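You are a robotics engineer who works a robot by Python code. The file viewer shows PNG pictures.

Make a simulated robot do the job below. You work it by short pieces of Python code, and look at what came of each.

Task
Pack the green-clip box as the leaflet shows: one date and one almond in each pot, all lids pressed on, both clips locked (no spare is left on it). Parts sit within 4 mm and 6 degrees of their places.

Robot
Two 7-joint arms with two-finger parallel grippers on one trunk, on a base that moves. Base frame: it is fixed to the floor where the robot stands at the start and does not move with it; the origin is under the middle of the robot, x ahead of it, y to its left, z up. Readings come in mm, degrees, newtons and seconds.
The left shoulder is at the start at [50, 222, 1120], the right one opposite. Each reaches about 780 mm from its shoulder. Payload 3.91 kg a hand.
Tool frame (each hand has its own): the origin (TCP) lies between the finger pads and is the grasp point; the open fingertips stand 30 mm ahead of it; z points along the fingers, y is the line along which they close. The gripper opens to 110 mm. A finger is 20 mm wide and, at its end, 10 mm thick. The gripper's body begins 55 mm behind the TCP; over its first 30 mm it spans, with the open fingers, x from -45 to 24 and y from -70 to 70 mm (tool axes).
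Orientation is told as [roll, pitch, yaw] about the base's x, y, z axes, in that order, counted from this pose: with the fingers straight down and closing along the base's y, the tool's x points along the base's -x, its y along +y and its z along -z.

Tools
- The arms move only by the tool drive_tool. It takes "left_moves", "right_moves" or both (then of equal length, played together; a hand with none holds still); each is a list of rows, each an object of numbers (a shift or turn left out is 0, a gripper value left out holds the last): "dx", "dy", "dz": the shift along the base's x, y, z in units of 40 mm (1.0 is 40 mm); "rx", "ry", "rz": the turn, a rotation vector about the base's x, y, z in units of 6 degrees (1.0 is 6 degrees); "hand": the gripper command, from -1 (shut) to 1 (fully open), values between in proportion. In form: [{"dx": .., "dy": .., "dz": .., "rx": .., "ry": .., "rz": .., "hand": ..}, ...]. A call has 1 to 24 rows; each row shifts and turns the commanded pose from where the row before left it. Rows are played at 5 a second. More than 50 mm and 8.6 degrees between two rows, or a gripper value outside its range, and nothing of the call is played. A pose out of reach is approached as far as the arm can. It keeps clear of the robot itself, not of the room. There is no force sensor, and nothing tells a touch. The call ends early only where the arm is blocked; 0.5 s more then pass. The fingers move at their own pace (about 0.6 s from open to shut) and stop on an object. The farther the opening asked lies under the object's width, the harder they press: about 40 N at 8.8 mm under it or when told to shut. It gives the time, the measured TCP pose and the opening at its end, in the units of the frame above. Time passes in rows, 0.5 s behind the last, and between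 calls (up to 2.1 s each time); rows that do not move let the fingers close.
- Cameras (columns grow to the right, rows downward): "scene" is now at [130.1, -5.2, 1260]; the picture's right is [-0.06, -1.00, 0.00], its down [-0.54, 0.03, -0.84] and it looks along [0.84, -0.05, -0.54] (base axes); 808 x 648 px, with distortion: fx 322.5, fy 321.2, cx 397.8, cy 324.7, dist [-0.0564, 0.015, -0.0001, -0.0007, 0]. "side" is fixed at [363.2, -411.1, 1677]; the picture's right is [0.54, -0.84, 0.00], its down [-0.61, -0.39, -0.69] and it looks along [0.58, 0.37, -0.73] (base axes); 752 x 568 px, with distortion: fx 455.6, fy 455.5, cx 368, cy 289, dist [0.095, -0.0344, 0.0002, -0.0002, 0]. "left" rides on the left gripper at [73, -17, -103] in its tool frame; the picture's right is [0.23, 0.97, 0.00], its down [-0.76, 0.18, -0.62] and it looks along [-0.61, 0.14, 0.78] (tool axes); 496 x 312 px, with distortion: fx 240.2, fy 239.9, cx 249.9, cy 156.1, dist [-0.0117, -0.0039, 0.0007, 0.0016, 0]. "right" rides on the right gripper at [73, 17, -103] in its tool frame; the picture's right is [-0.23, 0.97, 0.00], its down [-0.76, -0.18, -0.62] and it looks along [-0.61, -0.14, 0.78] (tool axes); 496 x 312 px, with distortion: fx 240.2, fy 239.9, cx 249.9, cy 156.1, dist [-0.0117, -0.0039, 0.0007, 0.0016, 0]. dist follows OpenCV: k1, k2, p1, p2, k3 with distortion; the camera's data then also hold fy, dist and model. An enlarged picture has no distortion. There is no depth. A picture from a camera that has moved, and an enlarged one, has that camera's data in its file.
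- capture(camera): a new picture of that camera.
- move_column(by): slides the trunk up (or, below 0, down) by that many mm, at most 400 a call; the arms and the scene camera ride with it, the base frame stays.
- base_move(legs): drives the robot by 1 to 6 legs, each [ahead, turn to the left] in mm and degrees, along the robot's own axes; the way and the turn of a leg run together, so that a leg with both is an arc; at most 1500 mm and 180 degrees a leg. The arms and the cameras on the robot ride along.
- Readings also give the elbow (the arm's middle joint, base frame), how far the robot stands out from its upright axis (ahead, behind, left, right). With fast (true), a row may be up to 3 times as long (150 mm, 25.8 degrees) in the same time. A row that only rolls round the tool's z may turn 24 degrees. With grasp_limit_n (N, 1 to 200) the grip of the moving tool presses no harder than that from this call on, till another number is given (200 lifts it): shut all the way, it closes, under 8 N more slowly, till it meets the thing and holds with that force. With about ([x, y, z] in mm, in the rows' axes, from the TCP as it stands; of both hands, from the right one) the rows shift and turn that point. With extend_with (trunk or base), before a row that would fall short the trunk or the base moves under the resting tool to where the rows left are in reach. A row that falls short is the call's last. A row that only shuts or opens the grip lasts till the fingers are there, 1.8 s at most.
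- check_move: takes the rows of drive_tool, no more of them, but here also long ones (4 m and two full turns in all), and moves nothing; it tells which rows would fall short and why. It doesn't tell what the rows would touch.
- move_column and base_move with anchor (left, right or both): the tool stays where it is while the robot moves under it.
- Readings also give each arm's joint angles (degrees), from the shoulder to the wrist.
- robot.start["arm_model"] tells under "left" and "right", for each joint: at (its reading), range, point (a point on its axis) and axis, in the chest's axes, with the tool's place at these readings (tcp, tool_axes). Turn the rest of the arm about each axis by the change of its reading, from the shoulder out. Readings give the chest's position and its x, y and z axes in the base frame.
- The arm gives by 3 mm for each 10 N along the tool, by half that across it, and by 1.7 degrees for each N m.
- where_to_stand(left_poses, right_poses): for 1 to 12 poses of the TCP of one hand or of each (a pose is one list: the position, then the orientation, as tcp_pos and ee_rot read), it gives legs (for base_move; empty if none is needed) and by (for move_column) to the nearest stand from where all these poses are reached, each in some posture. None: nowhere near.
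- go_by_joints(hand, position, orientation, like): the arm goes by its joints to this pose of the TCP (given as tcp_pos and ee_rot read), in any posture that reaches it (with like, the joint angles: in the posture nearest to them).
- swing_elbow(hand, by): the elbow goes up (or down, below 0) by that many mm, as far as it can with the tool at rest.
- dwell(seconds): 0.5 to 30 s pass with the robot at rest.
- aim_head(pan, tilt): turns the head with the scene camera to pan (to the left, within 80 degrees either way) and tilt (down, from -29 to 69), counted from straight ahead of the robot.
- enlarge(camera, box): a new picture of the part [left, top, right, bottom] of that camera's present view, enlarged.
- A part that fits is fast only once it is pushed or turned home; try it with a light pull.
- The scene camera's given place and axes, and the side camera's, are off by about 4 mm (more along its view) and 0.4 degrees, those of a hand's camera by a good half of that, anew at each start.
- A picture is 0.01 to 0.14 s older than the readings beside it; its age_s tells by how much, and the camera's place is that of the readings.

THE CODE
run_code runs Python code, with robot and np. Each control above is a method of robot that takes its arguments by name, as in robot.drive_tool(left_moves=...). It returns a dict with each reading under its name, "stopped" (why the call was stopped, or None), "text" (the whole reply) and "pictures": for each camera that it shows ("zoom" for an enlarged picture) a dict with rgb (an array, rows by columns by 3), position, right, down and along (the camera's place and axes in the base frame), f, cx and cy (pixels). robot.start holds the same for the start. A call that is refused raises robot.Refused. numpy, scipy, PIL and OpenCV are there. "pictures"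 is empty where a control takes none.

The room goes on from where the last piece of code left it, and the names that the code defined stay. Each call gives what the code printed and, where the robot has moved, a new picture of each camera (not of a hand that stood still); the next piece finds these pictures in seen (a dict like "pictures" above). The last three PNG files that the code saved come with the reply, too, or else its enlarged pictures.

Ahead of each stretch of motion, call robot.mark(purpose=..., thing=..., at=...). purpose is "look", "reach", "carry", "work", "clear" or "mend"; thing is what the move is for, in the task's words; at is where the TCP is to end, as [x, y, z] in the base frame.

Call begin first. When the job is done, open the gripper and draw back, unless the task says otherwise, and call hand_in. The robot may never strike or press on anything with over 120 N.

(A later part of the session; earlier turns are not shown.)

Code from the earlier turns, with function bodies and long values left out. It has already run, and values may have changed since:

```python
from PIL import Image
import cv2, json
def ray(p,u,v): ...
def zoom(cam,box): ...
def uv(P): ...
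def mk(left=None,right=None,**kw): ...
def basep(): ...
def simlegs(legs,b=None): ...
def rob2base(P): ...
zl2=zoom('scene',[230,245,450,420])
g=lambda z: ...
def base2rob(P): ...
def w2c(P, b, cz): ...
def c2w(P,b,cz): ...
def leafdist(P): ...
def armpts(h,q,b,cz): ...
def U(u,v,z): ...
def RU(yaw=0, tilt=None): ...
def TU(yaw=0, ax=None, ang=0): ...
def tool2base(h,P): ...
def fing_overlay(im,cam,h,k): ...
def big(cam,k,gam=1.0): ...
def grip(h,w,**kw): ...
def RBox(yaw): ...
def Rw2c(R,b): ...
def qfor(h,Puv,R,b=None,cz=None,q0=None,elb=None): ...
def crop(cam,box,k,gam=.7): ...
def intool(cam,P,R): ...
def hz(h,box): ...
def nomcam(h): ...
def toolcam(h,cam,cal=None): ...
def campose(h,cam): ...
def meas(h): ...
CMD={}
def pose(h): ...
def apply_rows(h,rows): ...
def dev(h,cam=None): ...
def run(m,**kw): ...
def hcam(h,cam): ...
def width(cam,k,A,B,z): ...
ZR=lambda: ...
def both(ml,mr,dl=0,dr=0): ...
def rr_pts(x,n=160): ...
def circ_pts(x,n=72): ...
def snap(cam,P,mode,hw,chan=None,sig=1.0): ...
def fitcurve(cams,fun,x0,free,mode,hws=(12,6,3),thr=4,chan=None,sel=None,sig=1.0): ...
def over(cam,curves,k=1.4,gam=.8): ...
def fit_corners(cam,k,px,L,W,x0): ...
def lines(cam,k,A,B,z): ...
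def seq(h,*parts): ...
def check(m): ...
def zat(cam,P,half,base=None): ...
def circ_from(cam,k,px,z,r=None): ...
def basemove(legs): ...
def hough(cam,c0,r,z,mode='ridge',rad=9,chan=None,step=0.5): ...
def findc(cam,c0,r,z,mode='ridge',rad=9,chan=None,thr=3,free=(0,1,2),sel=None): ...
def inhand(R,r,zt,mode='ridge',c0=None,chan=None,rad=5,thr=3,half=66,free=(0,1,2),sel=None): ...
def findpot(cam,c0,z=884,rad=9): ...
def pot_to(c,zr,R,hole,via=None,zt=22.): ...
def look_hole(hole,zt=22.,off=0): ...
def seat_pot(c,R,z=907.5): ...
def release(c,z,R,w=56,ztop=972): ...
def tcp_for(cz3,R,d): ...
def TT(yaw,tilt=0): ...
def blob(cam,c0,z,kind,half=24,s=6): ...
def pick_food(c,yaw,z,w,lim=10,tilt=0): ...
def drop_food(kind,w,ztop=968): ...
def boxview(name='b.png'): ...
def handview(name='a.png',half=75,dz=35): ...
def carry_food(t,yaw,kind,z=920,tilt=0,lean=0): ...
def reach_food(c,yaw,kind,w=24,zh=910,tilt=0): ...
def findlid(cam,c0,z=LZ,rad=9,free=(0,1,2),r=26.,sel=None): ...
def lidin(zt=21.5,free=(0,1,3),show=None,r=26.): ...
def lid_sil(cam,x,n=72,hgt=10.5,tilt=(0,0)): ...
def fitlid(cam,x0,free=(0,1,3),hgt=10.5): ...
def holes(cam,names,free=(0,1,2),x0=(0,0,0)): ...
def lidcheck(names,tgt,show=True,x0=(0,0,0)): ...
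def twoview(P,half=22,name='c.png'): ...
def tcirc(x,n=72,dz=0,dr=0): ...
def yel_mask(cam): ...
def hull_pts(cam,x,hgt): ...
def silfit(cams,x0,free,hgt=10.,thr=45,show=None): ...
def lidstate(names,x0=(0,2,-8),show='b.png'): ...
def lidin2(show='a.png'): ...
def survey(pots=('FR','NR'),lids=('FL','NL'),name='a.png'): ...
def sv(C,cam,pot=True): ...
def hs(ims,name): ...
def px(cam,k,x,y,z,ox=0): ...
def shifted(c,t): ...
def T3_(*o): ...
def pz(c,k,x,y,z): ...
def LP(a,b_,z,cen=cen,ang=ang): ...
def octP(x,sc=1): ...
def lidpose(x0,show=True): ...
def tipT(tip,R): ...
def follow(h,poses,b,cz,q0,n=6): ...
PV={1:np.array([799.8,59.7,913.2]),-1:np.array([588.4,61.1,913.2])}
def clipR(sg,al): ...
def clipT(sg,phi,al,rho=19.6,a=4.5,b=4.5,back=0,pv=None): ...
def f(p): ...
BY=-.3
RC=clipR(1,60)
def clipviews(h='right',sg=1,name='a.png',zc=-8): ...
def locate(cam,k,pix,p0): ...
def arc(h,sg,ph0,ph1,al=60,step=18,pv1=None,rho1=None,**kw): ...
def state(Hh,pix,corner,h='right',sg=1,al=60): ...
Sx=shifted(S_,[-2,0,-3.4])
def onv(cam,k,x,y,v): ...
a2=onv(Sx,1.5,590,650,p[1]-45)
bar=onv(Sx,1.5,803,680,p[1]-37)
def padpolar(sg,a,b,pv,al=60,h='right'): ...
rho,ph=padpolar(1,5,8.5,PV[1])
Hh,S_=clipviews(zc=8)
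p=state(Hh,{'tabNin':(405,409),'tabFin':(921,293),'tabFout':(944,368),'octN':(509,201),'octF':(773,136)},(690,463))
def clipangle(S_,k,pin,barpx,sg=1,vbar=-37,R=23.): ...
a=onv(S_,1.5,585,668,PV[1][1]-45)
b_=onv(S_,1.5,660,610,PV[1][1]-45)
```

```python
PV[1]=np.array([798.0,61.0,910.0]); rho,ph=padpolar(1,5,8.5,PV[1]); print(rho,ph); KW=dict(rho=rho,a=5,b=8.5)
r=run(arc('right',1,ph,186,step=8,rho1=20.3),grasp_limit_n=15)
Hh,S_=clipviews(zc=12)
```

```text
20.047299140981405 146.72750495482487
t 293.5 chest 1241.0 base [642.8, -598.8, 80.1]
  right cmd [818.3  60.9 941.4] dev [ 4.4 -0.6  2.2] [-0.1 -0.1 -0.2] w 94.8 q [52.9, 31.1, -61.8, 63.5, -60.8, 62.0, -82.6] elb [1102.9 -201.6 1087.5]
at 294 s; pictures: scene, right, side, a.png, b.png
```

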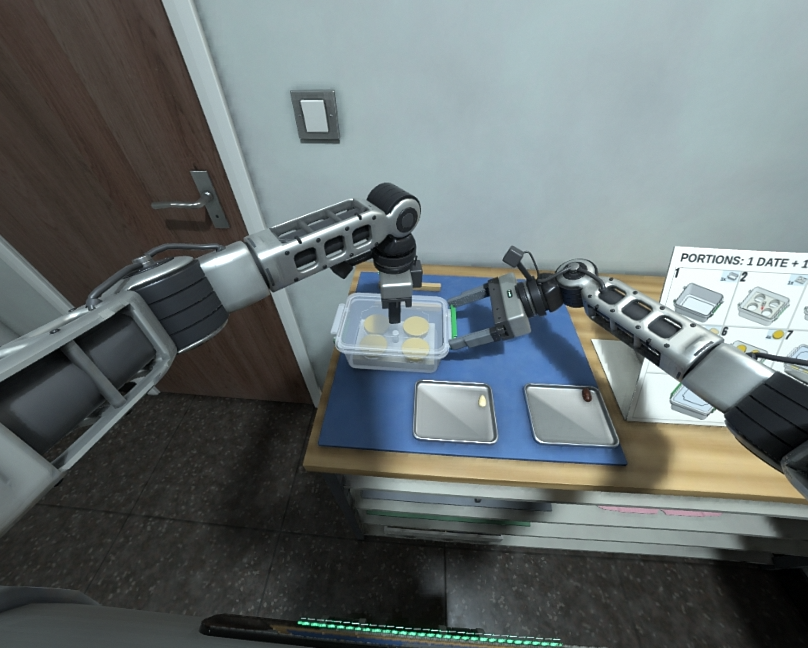

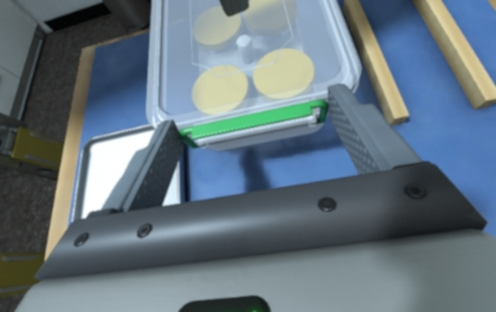

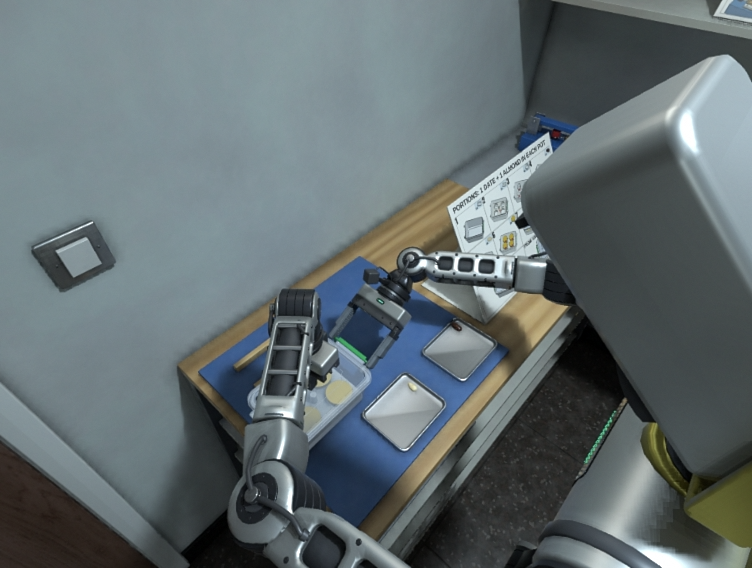

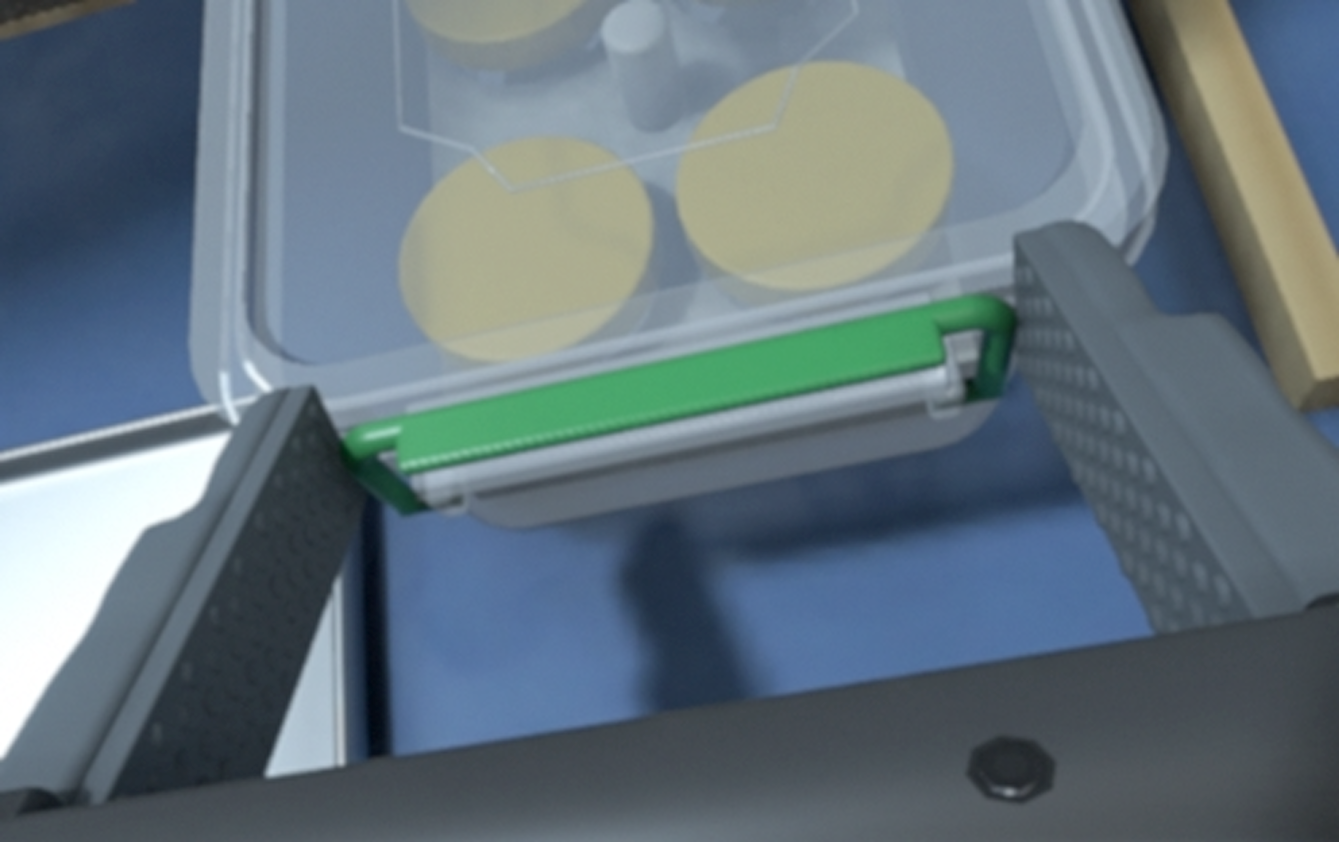

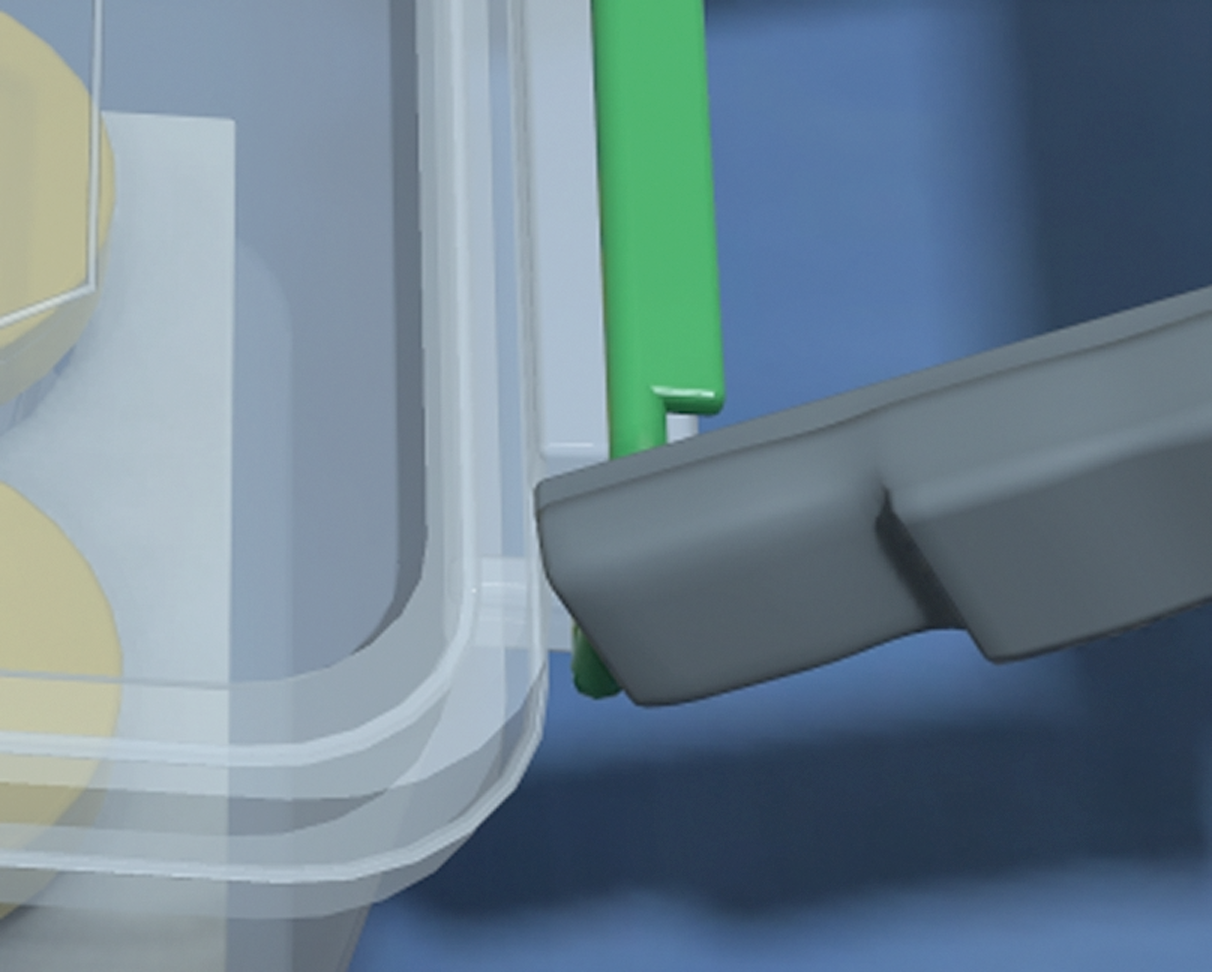

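```python
print(clipangle(S_,1.5,(597,683),(637,440)))
p,e=locate(Hh,2.7,{'pinN':(404,503),'pinF':(1003,386),'octN':(512,190),'octF':(776,126)},PV[1]); print(p,e)
P,R=pose('right'); tip=uv(P+R[:,2]*30); print('pad upper corner',((tip+10*uv(R[:,0]))-p)[[0,2]].round(1))
o,d=ray(Hh,(990+.5)/2.7-.5,(313+.5)/2.7-.5); o=(uv(o)-p); d=uv(d); q=o+d*(23-o[2])/d[2]; print('bar',q)
Hn_=zat('right',U(797,20,925),26); Hf_=zat('right',U(797,100,925),26)
hs([big(Hn_,1.85,.8),big(Hf_,1.85,.8)],'a.png')
Sd_=zat('side',U(800,60,925),22); Image.fromarray(big(Sd_,1.5,.8)).save('b.png')
```

```text
[(np.float64(8.254840553249505e-05), np.float64(178.5))]
[795.3  61.3 909.3] 0.97
pad upper corner [-8.  25.8]
bar [ 1.8 43.  23. ]
at 294 s; pictures: a.png, b.png
```

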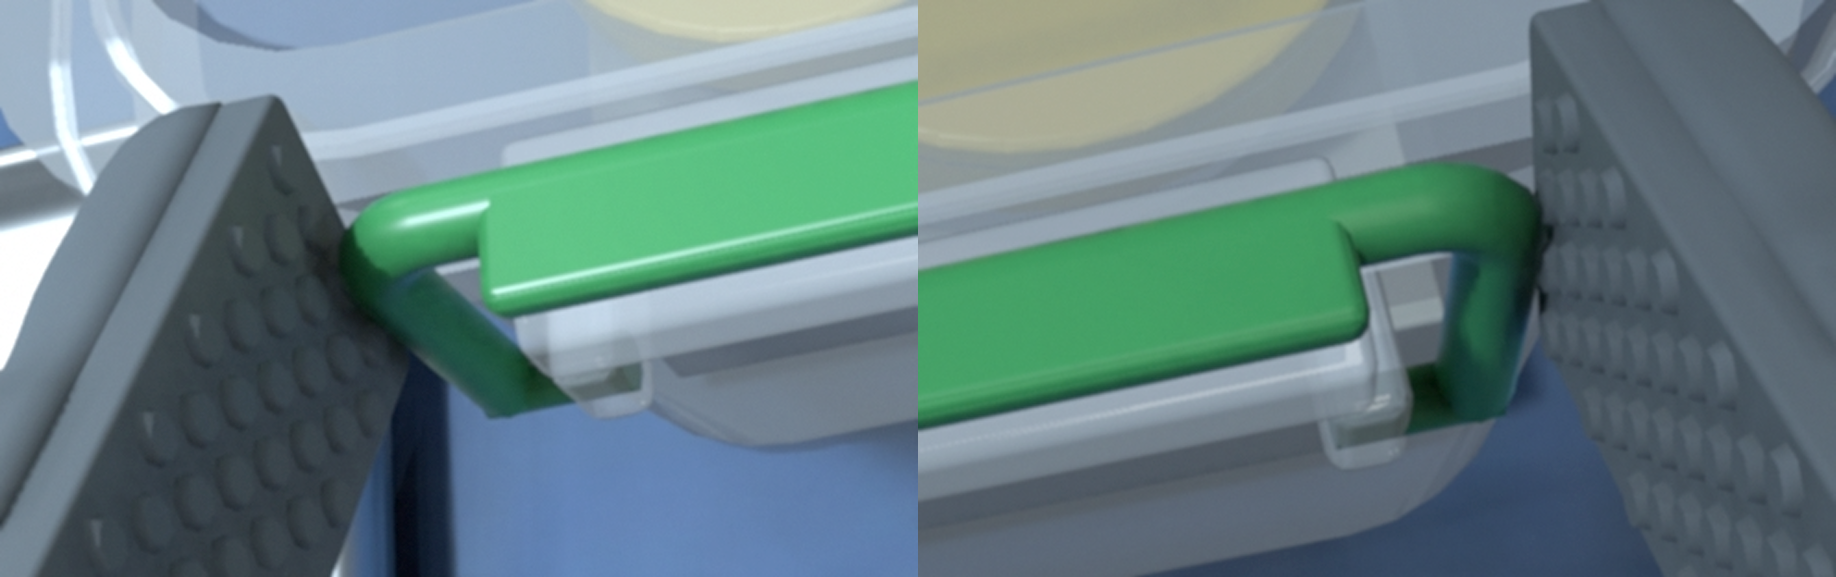

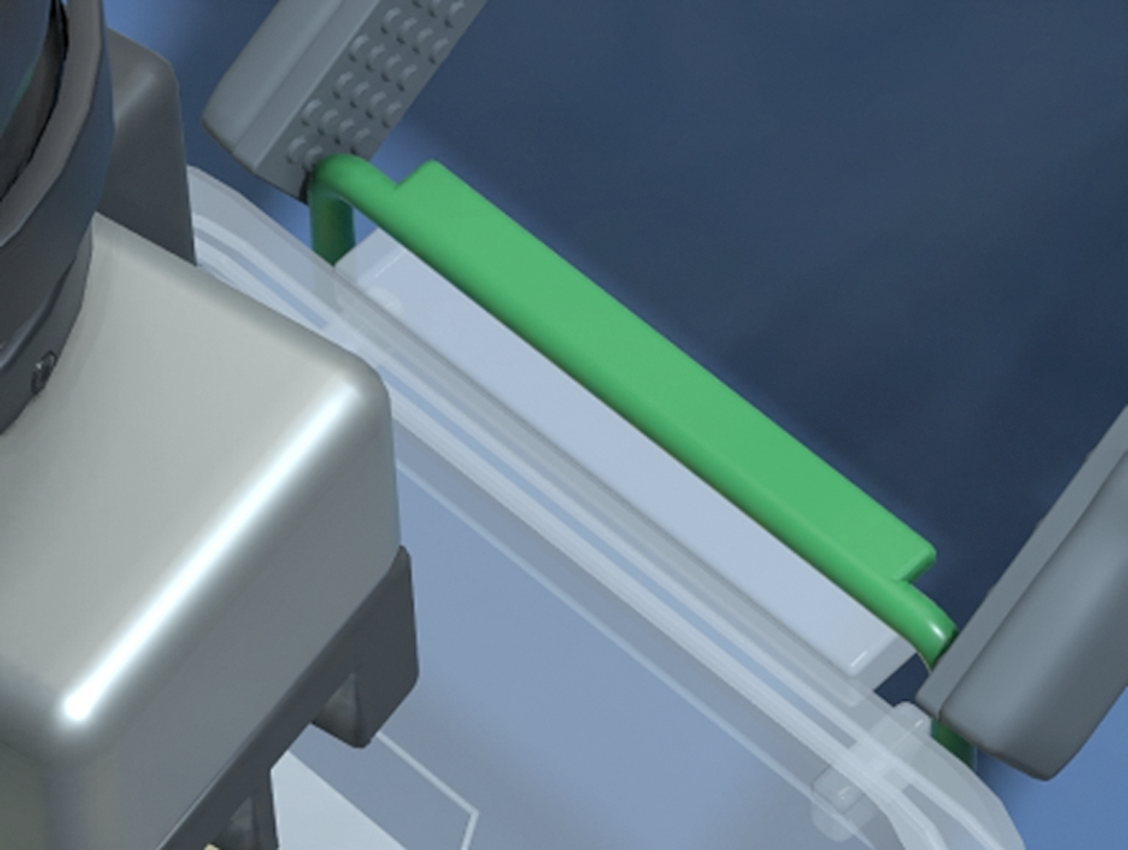

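```python
P=uv(pose('right')[0]); r=run(seq('right',[(U(P[0]-2.2,P[1],P[2]+.2),RC,None,1.2),dict(vend=1)]))
S_old=S_; Hh,S_=clipviews(zc=12)
hs([big(S_old,1.0,.8),big(S_,1.0,.8)],'c.png')
```

```text
t 294.2 chest 1241.0 base [642.8, -598.8, 80.1]
  right cmd [816.1  60.9 941.6] dev [ 4.9 -1.1  1.8] [-0.2 -0.3 -0.2] w 94.7 q [53.0, 31.1, -61.9, 63.5, -61.0, 62.0, -82.3] elb [1102.9 -201.6 1087.5]
at 294 s; pictures: scene, side, a.png, b.png, c.png
```

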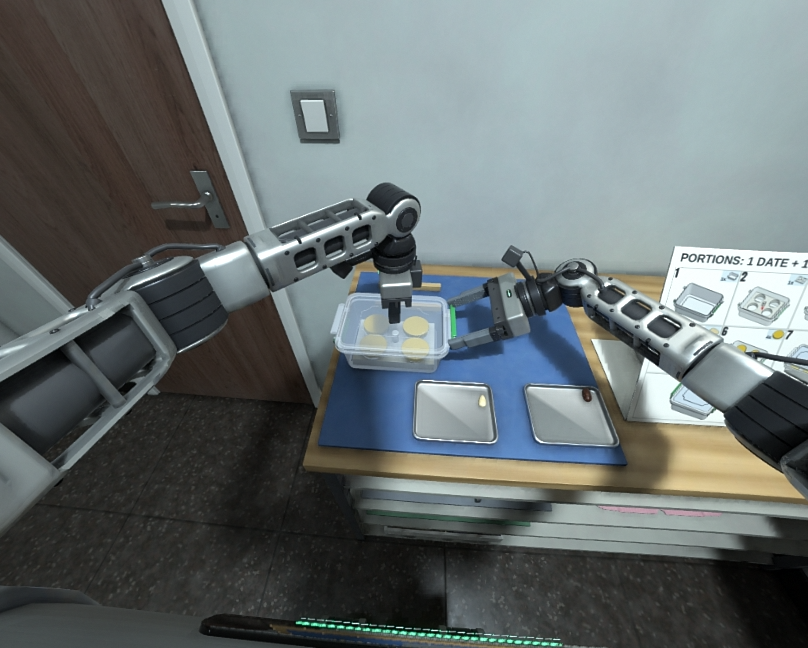

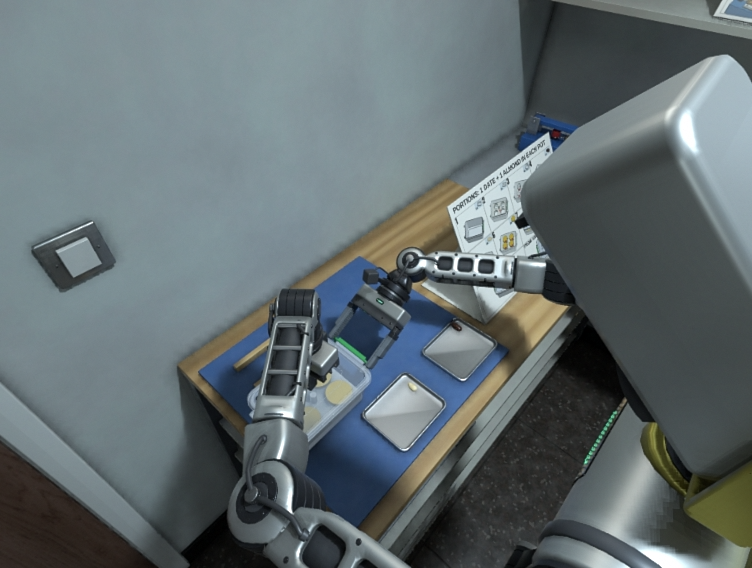

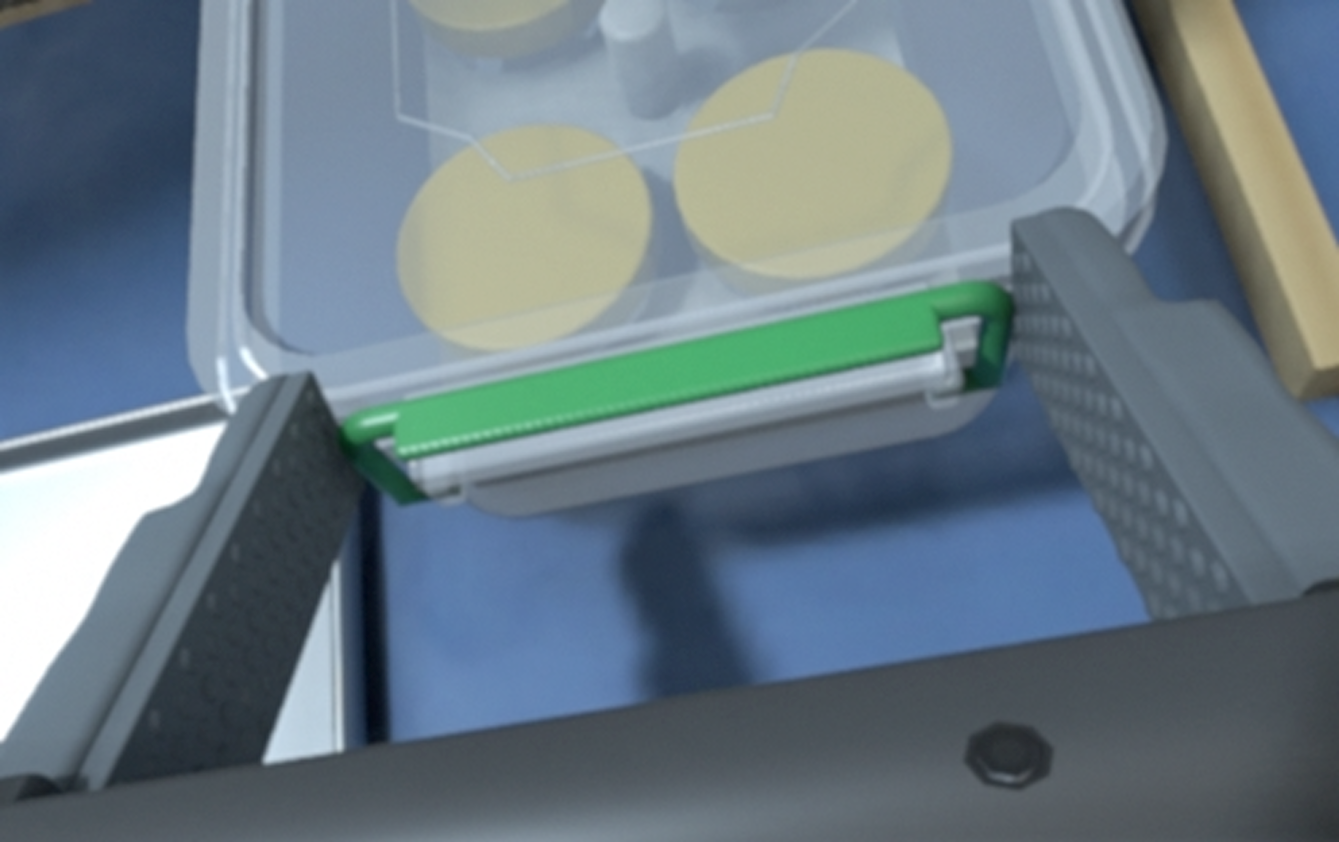

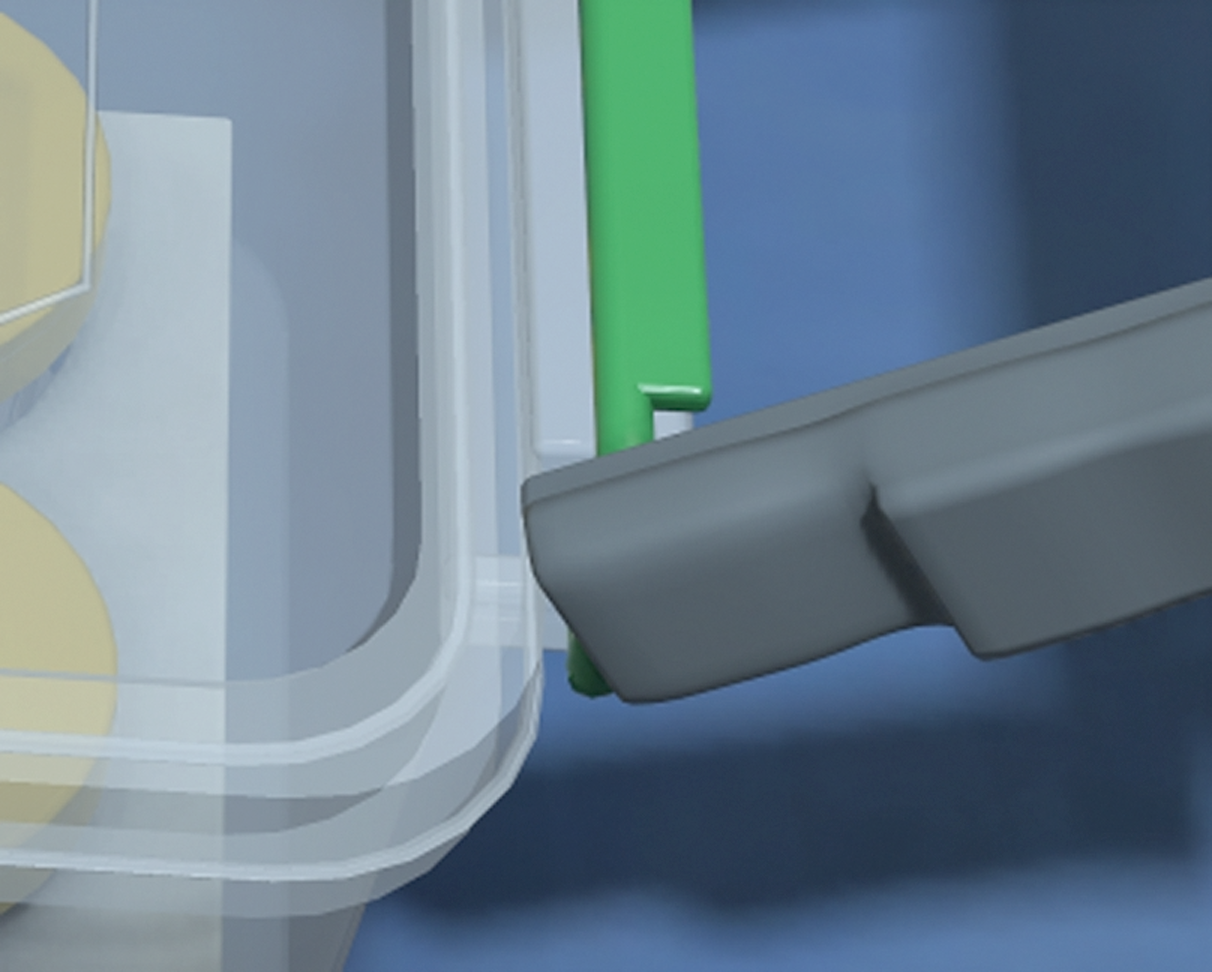

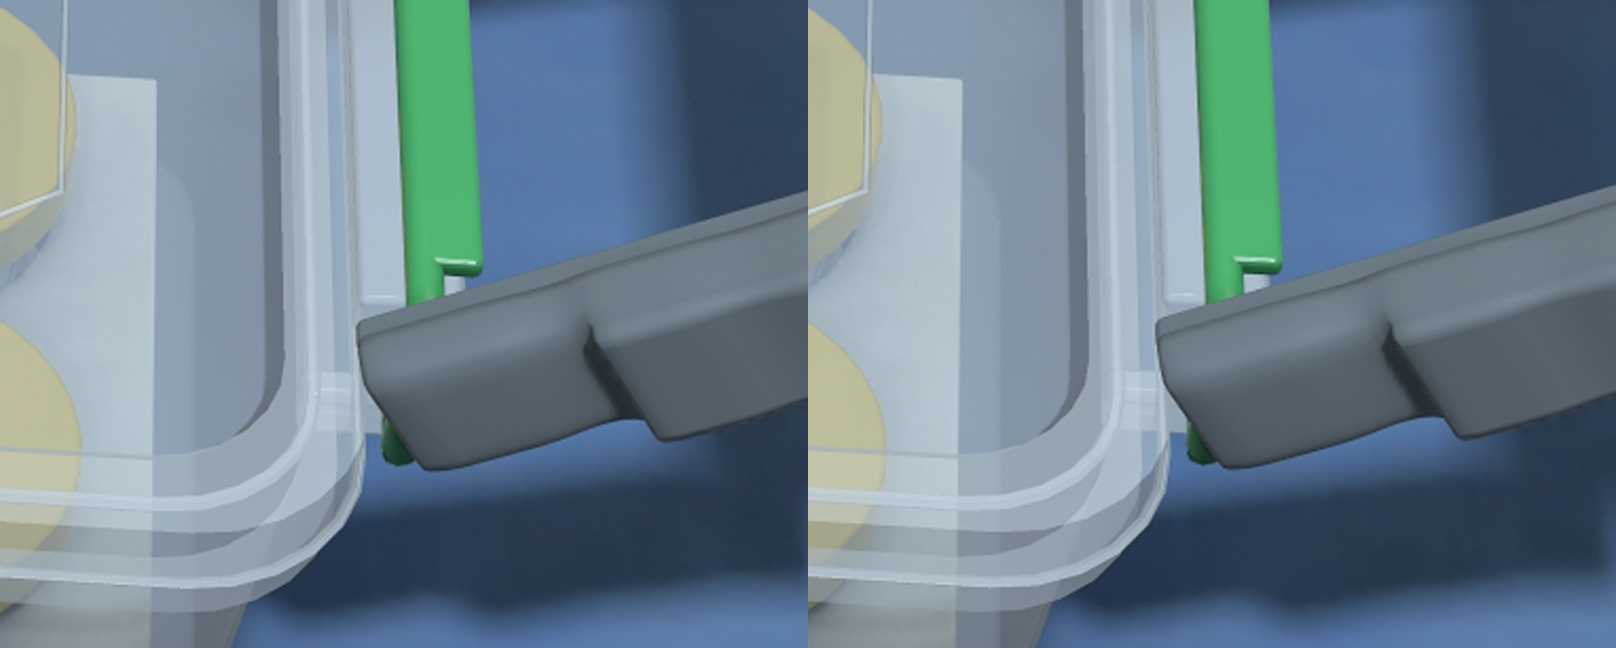

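```python
P=uv(pose('right')[0]); Pq=P+[22,0,20]
robot.mark(purpose='clear',thing='right clip',at=U(*Pq).tolist())
r=run(seq('right',('hand',108),[(U(*Pq),RC,108,14),dict(vend=10)]))
S_old=S_; Hh,S_=clipviews(zc=12)
```

```text
t 295.7 chest 1241.0 base [642.8, -598.9, 80.1]
  right cmd [838.1  60.9 961.6] dev [ 2.1 -2.1  2.7] [-0.1  0.2 -0.2] w 108.6 q [53.8, 34.4, -60.8, 66.4, -59.8, 63.8, -81.0] elb [1119.4 -205.7 1097.6]
at 296 s; pictures: scene, right, side, a.png, b.png
```

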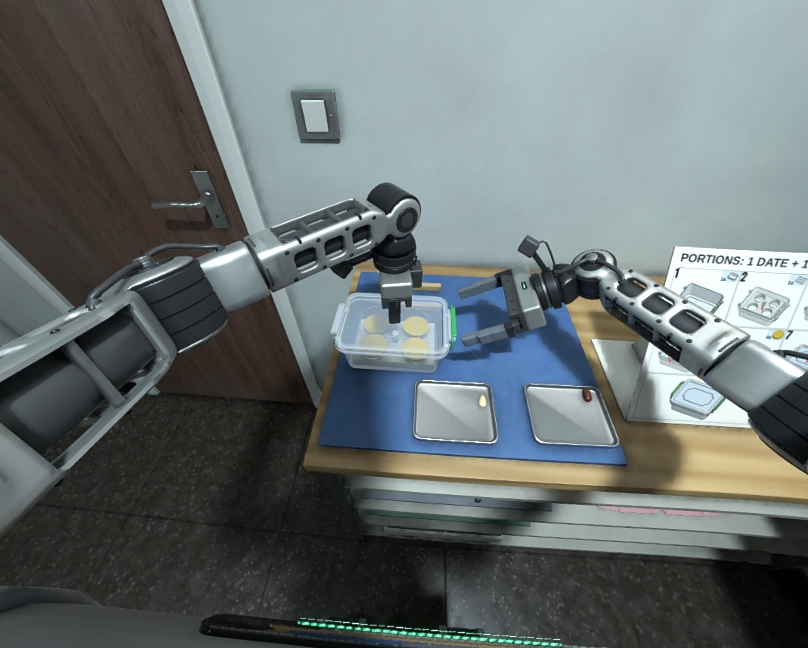

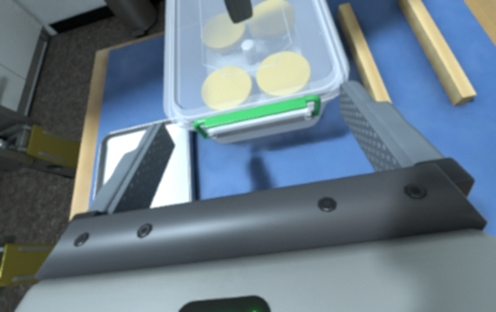

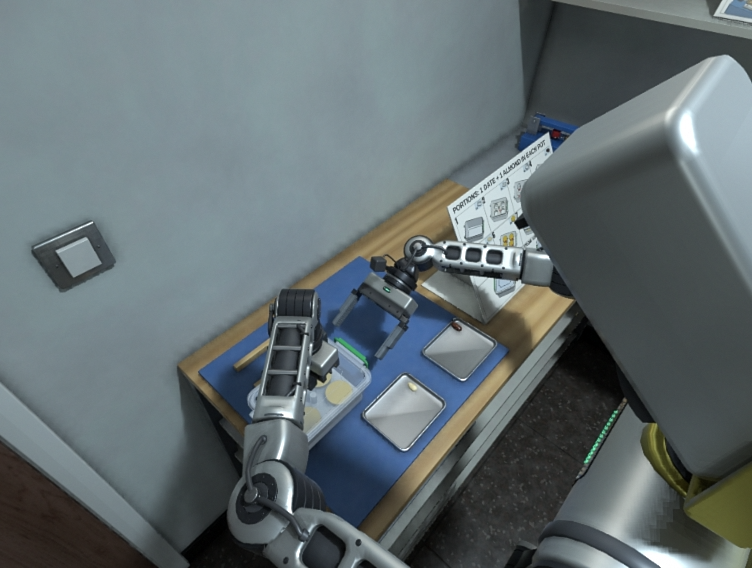

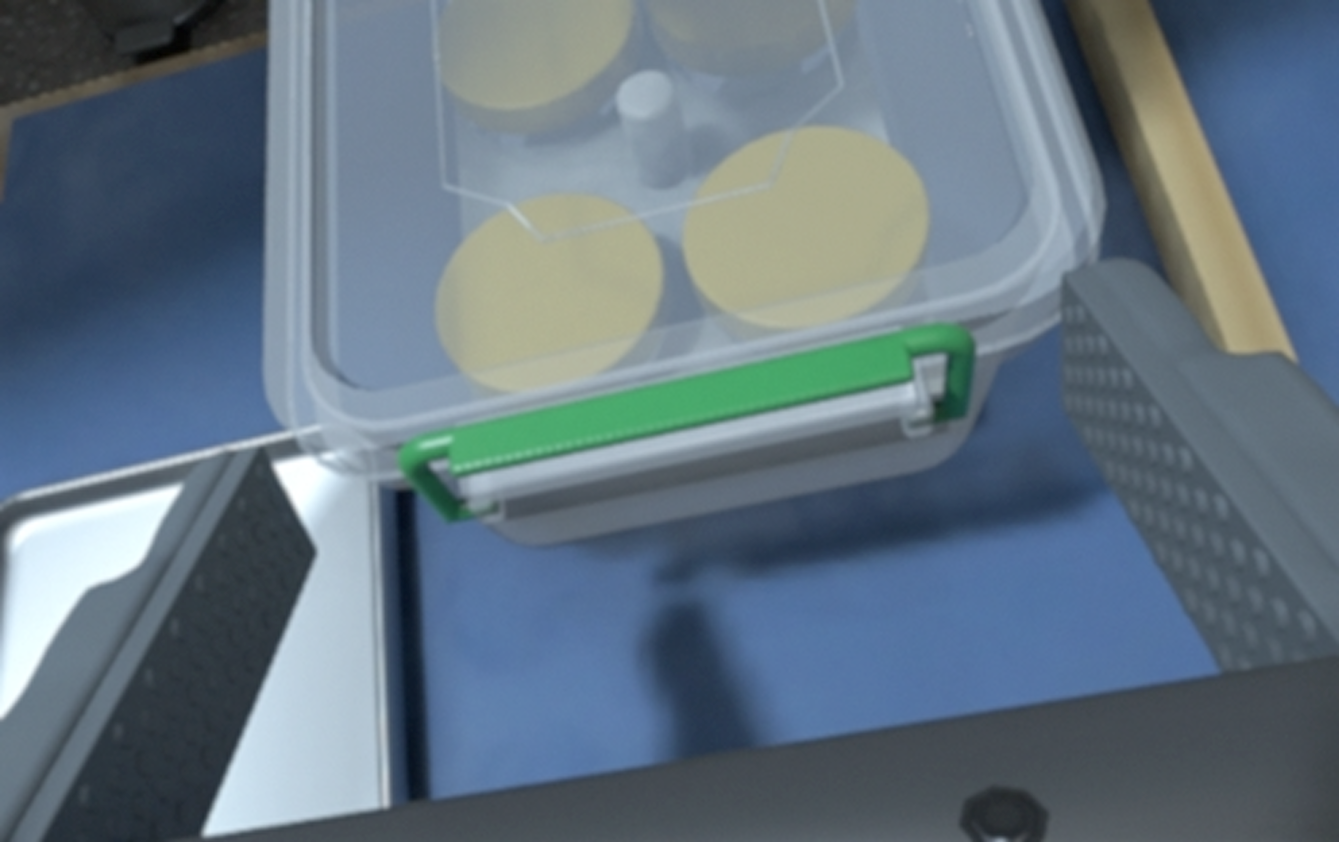

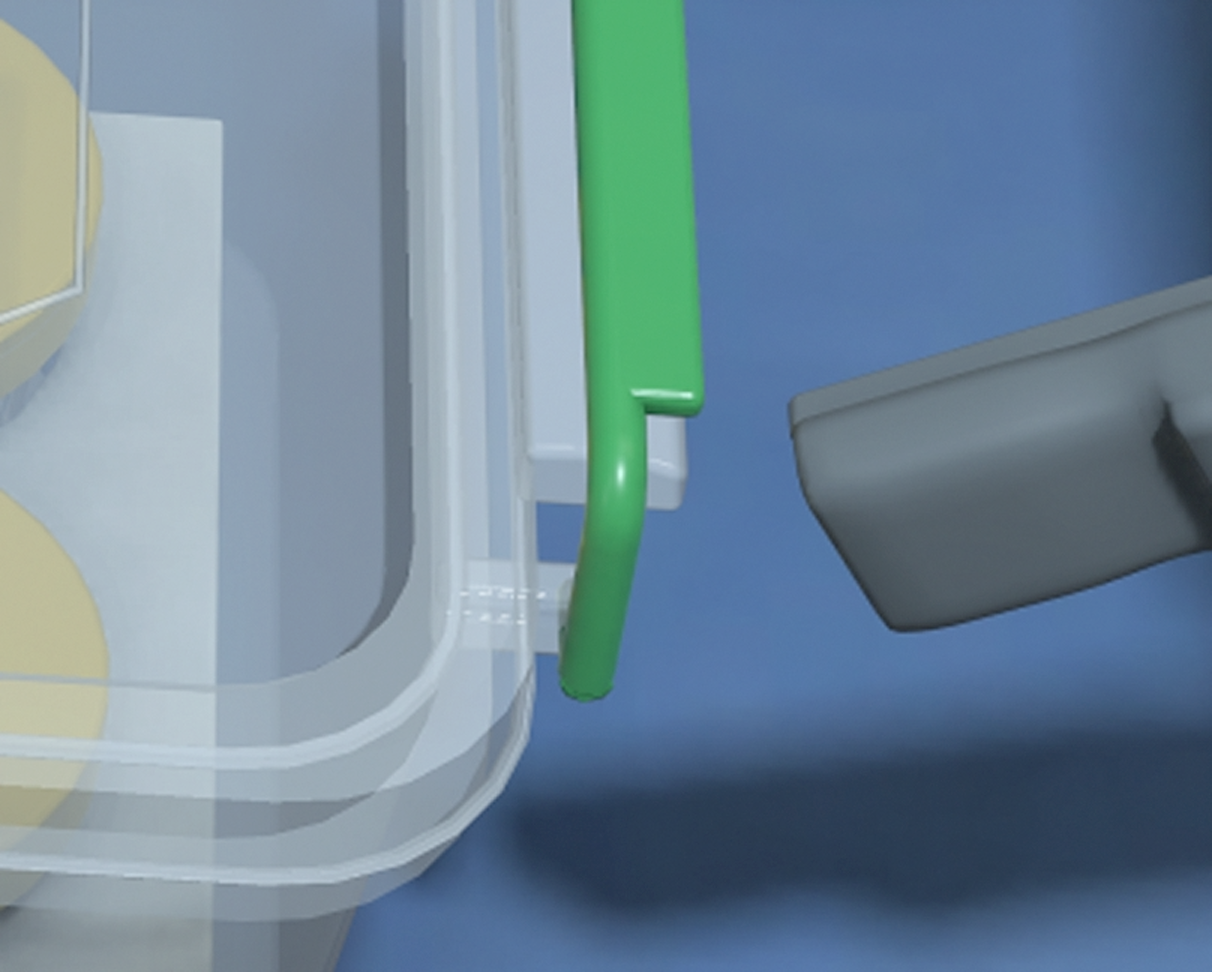

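```python
print(clipangle(S_,1.5,(586,688),(617,440)))
im=np.asarray(zl2['rgb']).astype(np.uint8)
src=(np.array([(586,577),(625,600),(652,663),(644,712),(528,805),(492,790),(457,716),(467,665)],float)+.5)/3-.5+[470,200]
dst=np.array([(46.1,37.9),(63.9,20.9),(63.9,-20.9),(46.1,-37.9),(-46.1,-37.9),(-63.9,-20.9),(-63.9,20.9),(-46.1,37.9)])
src[1]=(np.array([621,590])+.5)/3-.5+[470,200]
Hm_,_=cv2.findHomography(dst,src,0); k=5
M=Hm_@np.array([[1/k,0,-135],[0,-1/k,90],[0,0,1]])
o=cv2.warpPerspective(im,M,(270*k,180*k),flags=cv2.INTER_CUBIC|cv2.WARP_INVERSE_MAP)
for x in(-114.4,-105.7,-101.4,101.4,105.7,114.4): cv2.line(o,(int((x+135)*k),0),(int((x+135)*k),200),(255,0,0),1); cv2.line(o,(int((x+135)*k),700),(int((x+135)*k),900),(255,0,0),1)
Image.fromarray(o).save('a.png')
z=zoom('scene',[664,372,732,426]); Image.fromarray(big(z,1.6,.9)).save('b.png')
```

```text
[(np.float64(8.898869571719683e-05), np.float64(180.5))]
at 296 s; pictures: a.png, b.png
```

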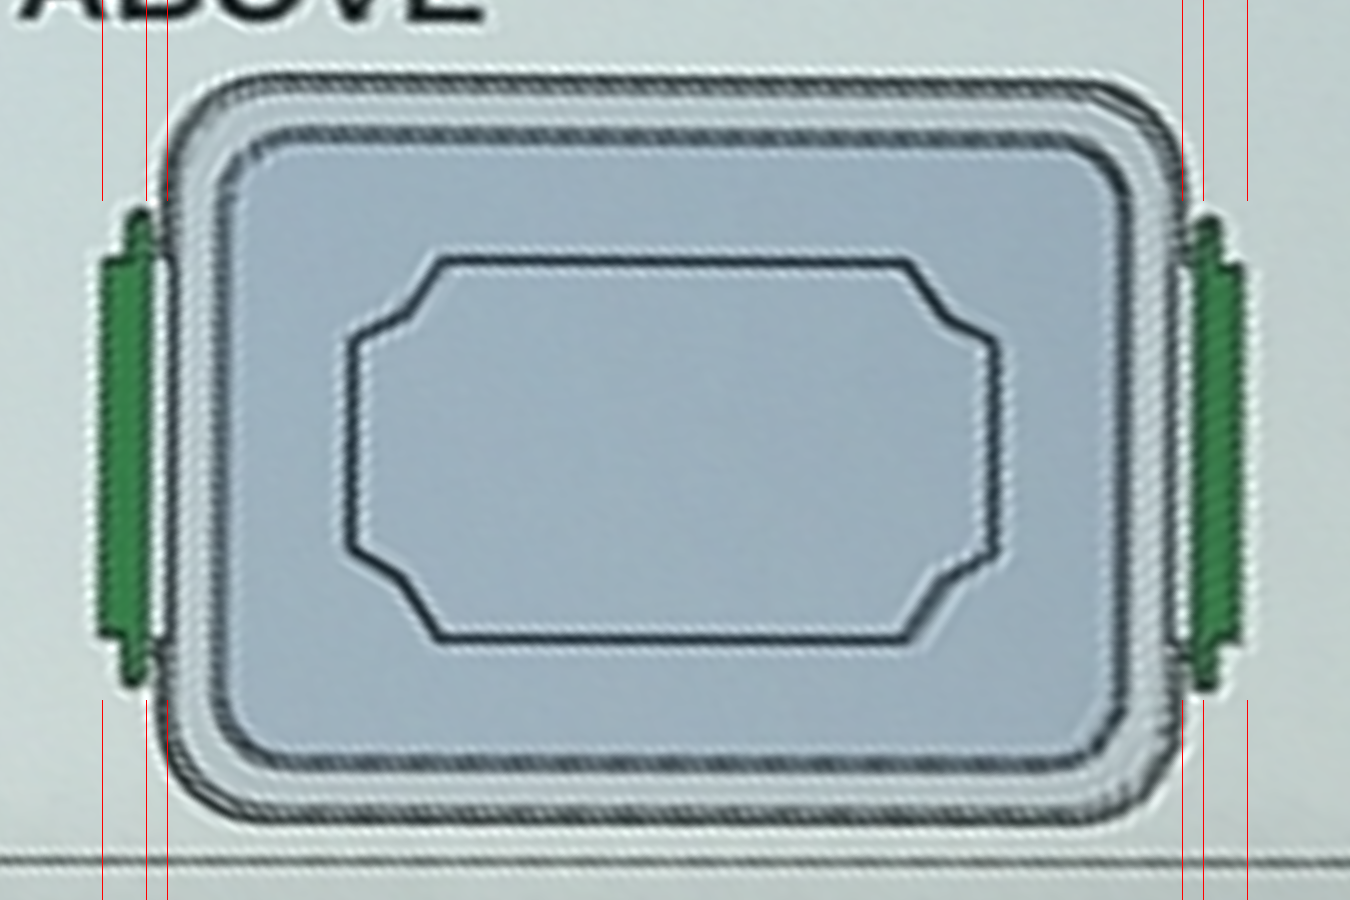

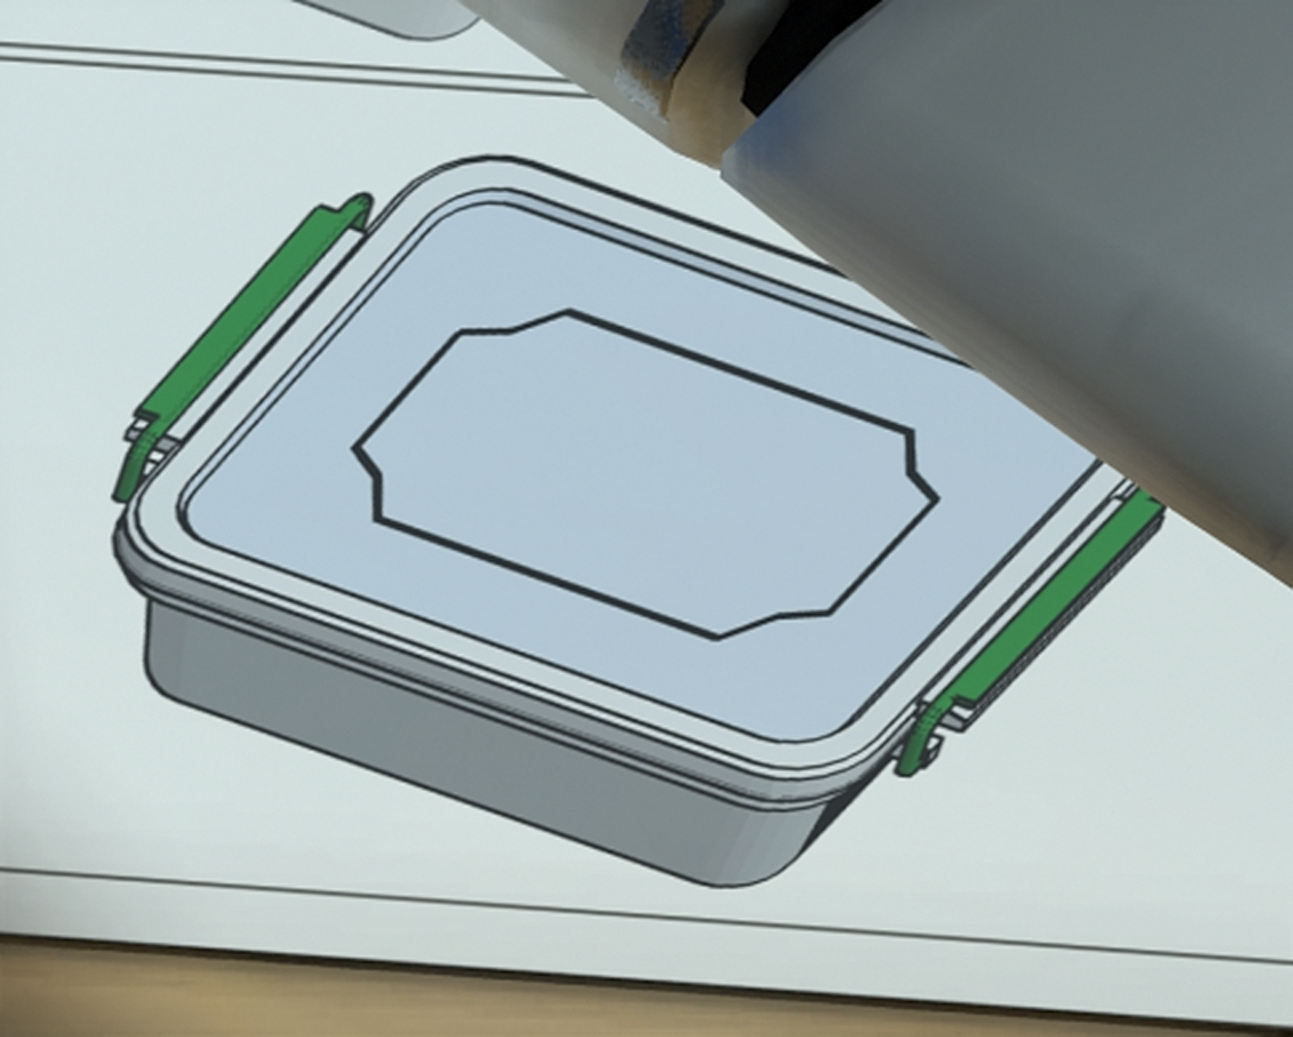

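```python
PV[-1]=np.array([588.2,61.8,911.5]); RL=clipR(-1,60); KW=dict(rho=19.5,a=4.6,b=6.5); PH0=-15.5
TpreL=clipT(-1,PH0,60,back=22,**KW); print(TpreL)
RHr=TT(0,0)
ml=seq('left',[(U(692,61,982),TT(8,2),0,20),(U(606,61,992),TT(2,30),108),(U(552,61.5,952),TT(BY,55),108),(U(*TpreL),RL,108,22),dict(wmax=7)])
mr=seq('right',[(U(800,60.5,1000),TT(0,-30),0),(U(700,60.5,992),TT(0,-2),0),(U(694,60.5,975),RHr,0,20),(U(694,60.5,960),RHr,0,8),(U(694.3,60.6,951),RHr,0,4),dict(wmax=7,vend=2)])
print(len(ml['left_moves']),len(mr['right_moves']))
m=both(ml,mr,dr=3); check(m)
# separation of the two hands along the way
keep={h:pose(h) for h in CMD}
for i in range(len(m['left_moves'])):
    for h in('left','right'): apply_rows(h,[m[h+'_moves'][i]])
    pts={h:np.array([uv(CMD[h][0]+CMD[h][1]@np.array(p,float)) for p in((0,0,30),(24,0,-55),(-45,0,-55),(-55,0,-120),(95,0,-103),(55,0,-190),(-55,0,-190))]) for h in CMD}
    print(i,uv(CMD['left'][0]).round(0),uv(CMD['right'][0]).round(0),'gap u',(pts['right'][:,0].min()-pts['left'][:,0].max()).round(0),'tips',pts['left'][0,[0,2]].round(0),pts['right'][0,[0,2]].round(0))
for h in keep: CMD[h]=list(keep[h])
```

```text
[550.6  62.  913.4]
13 15
18 rows: every row is in reach
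0 [693.  61. 968.] [838.  61. 962.] gap u 67.0 tips [693. 938.] [812. 947.]
1 [689.  61. 981.] [838.  61. 962.] gap u 74.0 tips [690. 951.] [812. 947.]
2 [674.  61. 984.] [838.  61. 962.] gap u 101.0 tips [678. 954.] [812. 947.]
3 [654.  61. 986.] [834.  61. 966.] gap u 125.0 tips [661. 957.] [809. 949.]
4 [634.  61. 989.] [826.  61. 974.] gap u 146.0 tips [645. 961.] [803. 955.]
5 [614.  61. 991.] [817.  61. 983.] gap u 168.0 tips [628. 964.] [797. 961.]
6 [598.  61. 986.] [809.  61. 991.] gap u 176.0 tips [614. 961.] [791. 967.]
7 [584.  61. 975.] [797.  61. 998.] gap u 164.0 tips [603. 953.] [783. 972.]
8 [569.  61. 965.] [775.  61. 998.] gap u 137.0 tips [591. 944.] [763. 970.]
9 [558.  61. 956.] [751.  60. 996.] gap u 107.0 tips [581. 938.] [742. 967.]
10 [552.  62. 944.] [726.  61. 994.] gap u 73.0 tips [577. 927.] [722. 965.]
11 [551.  62. 925.] [708.  61. 993.] gap u 44.0 tips [577. 909.] [705. 963.]
12 [551.  62. 913.] [697.  60. 984.] gap u 28.0 tips [577. 898.] [697. 954.]
13 [551.  62. 913.] [694.  60. 973.] gap u 23.0 tips [577. 898.] [694. 943.]
14 [551.  62. 913.] [694.  60. 965.] gap u 22.0 tips [577. 898.] [694. 935.]
15 [551.  62. 913.] [694.  61. 959.] gap u 22.0 tips [577. 898.] [694. 929.]
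16 [551.  62. 913.] [694.  61. 955.] gap u 23.0 tips [577. 898.] [694. 925.]
17 [551.  62. 913.] [694.  61. 951.] gap u 23.0 tips [577. 898.] [694. 921.]
at 296 s; pictures: scene, side
```

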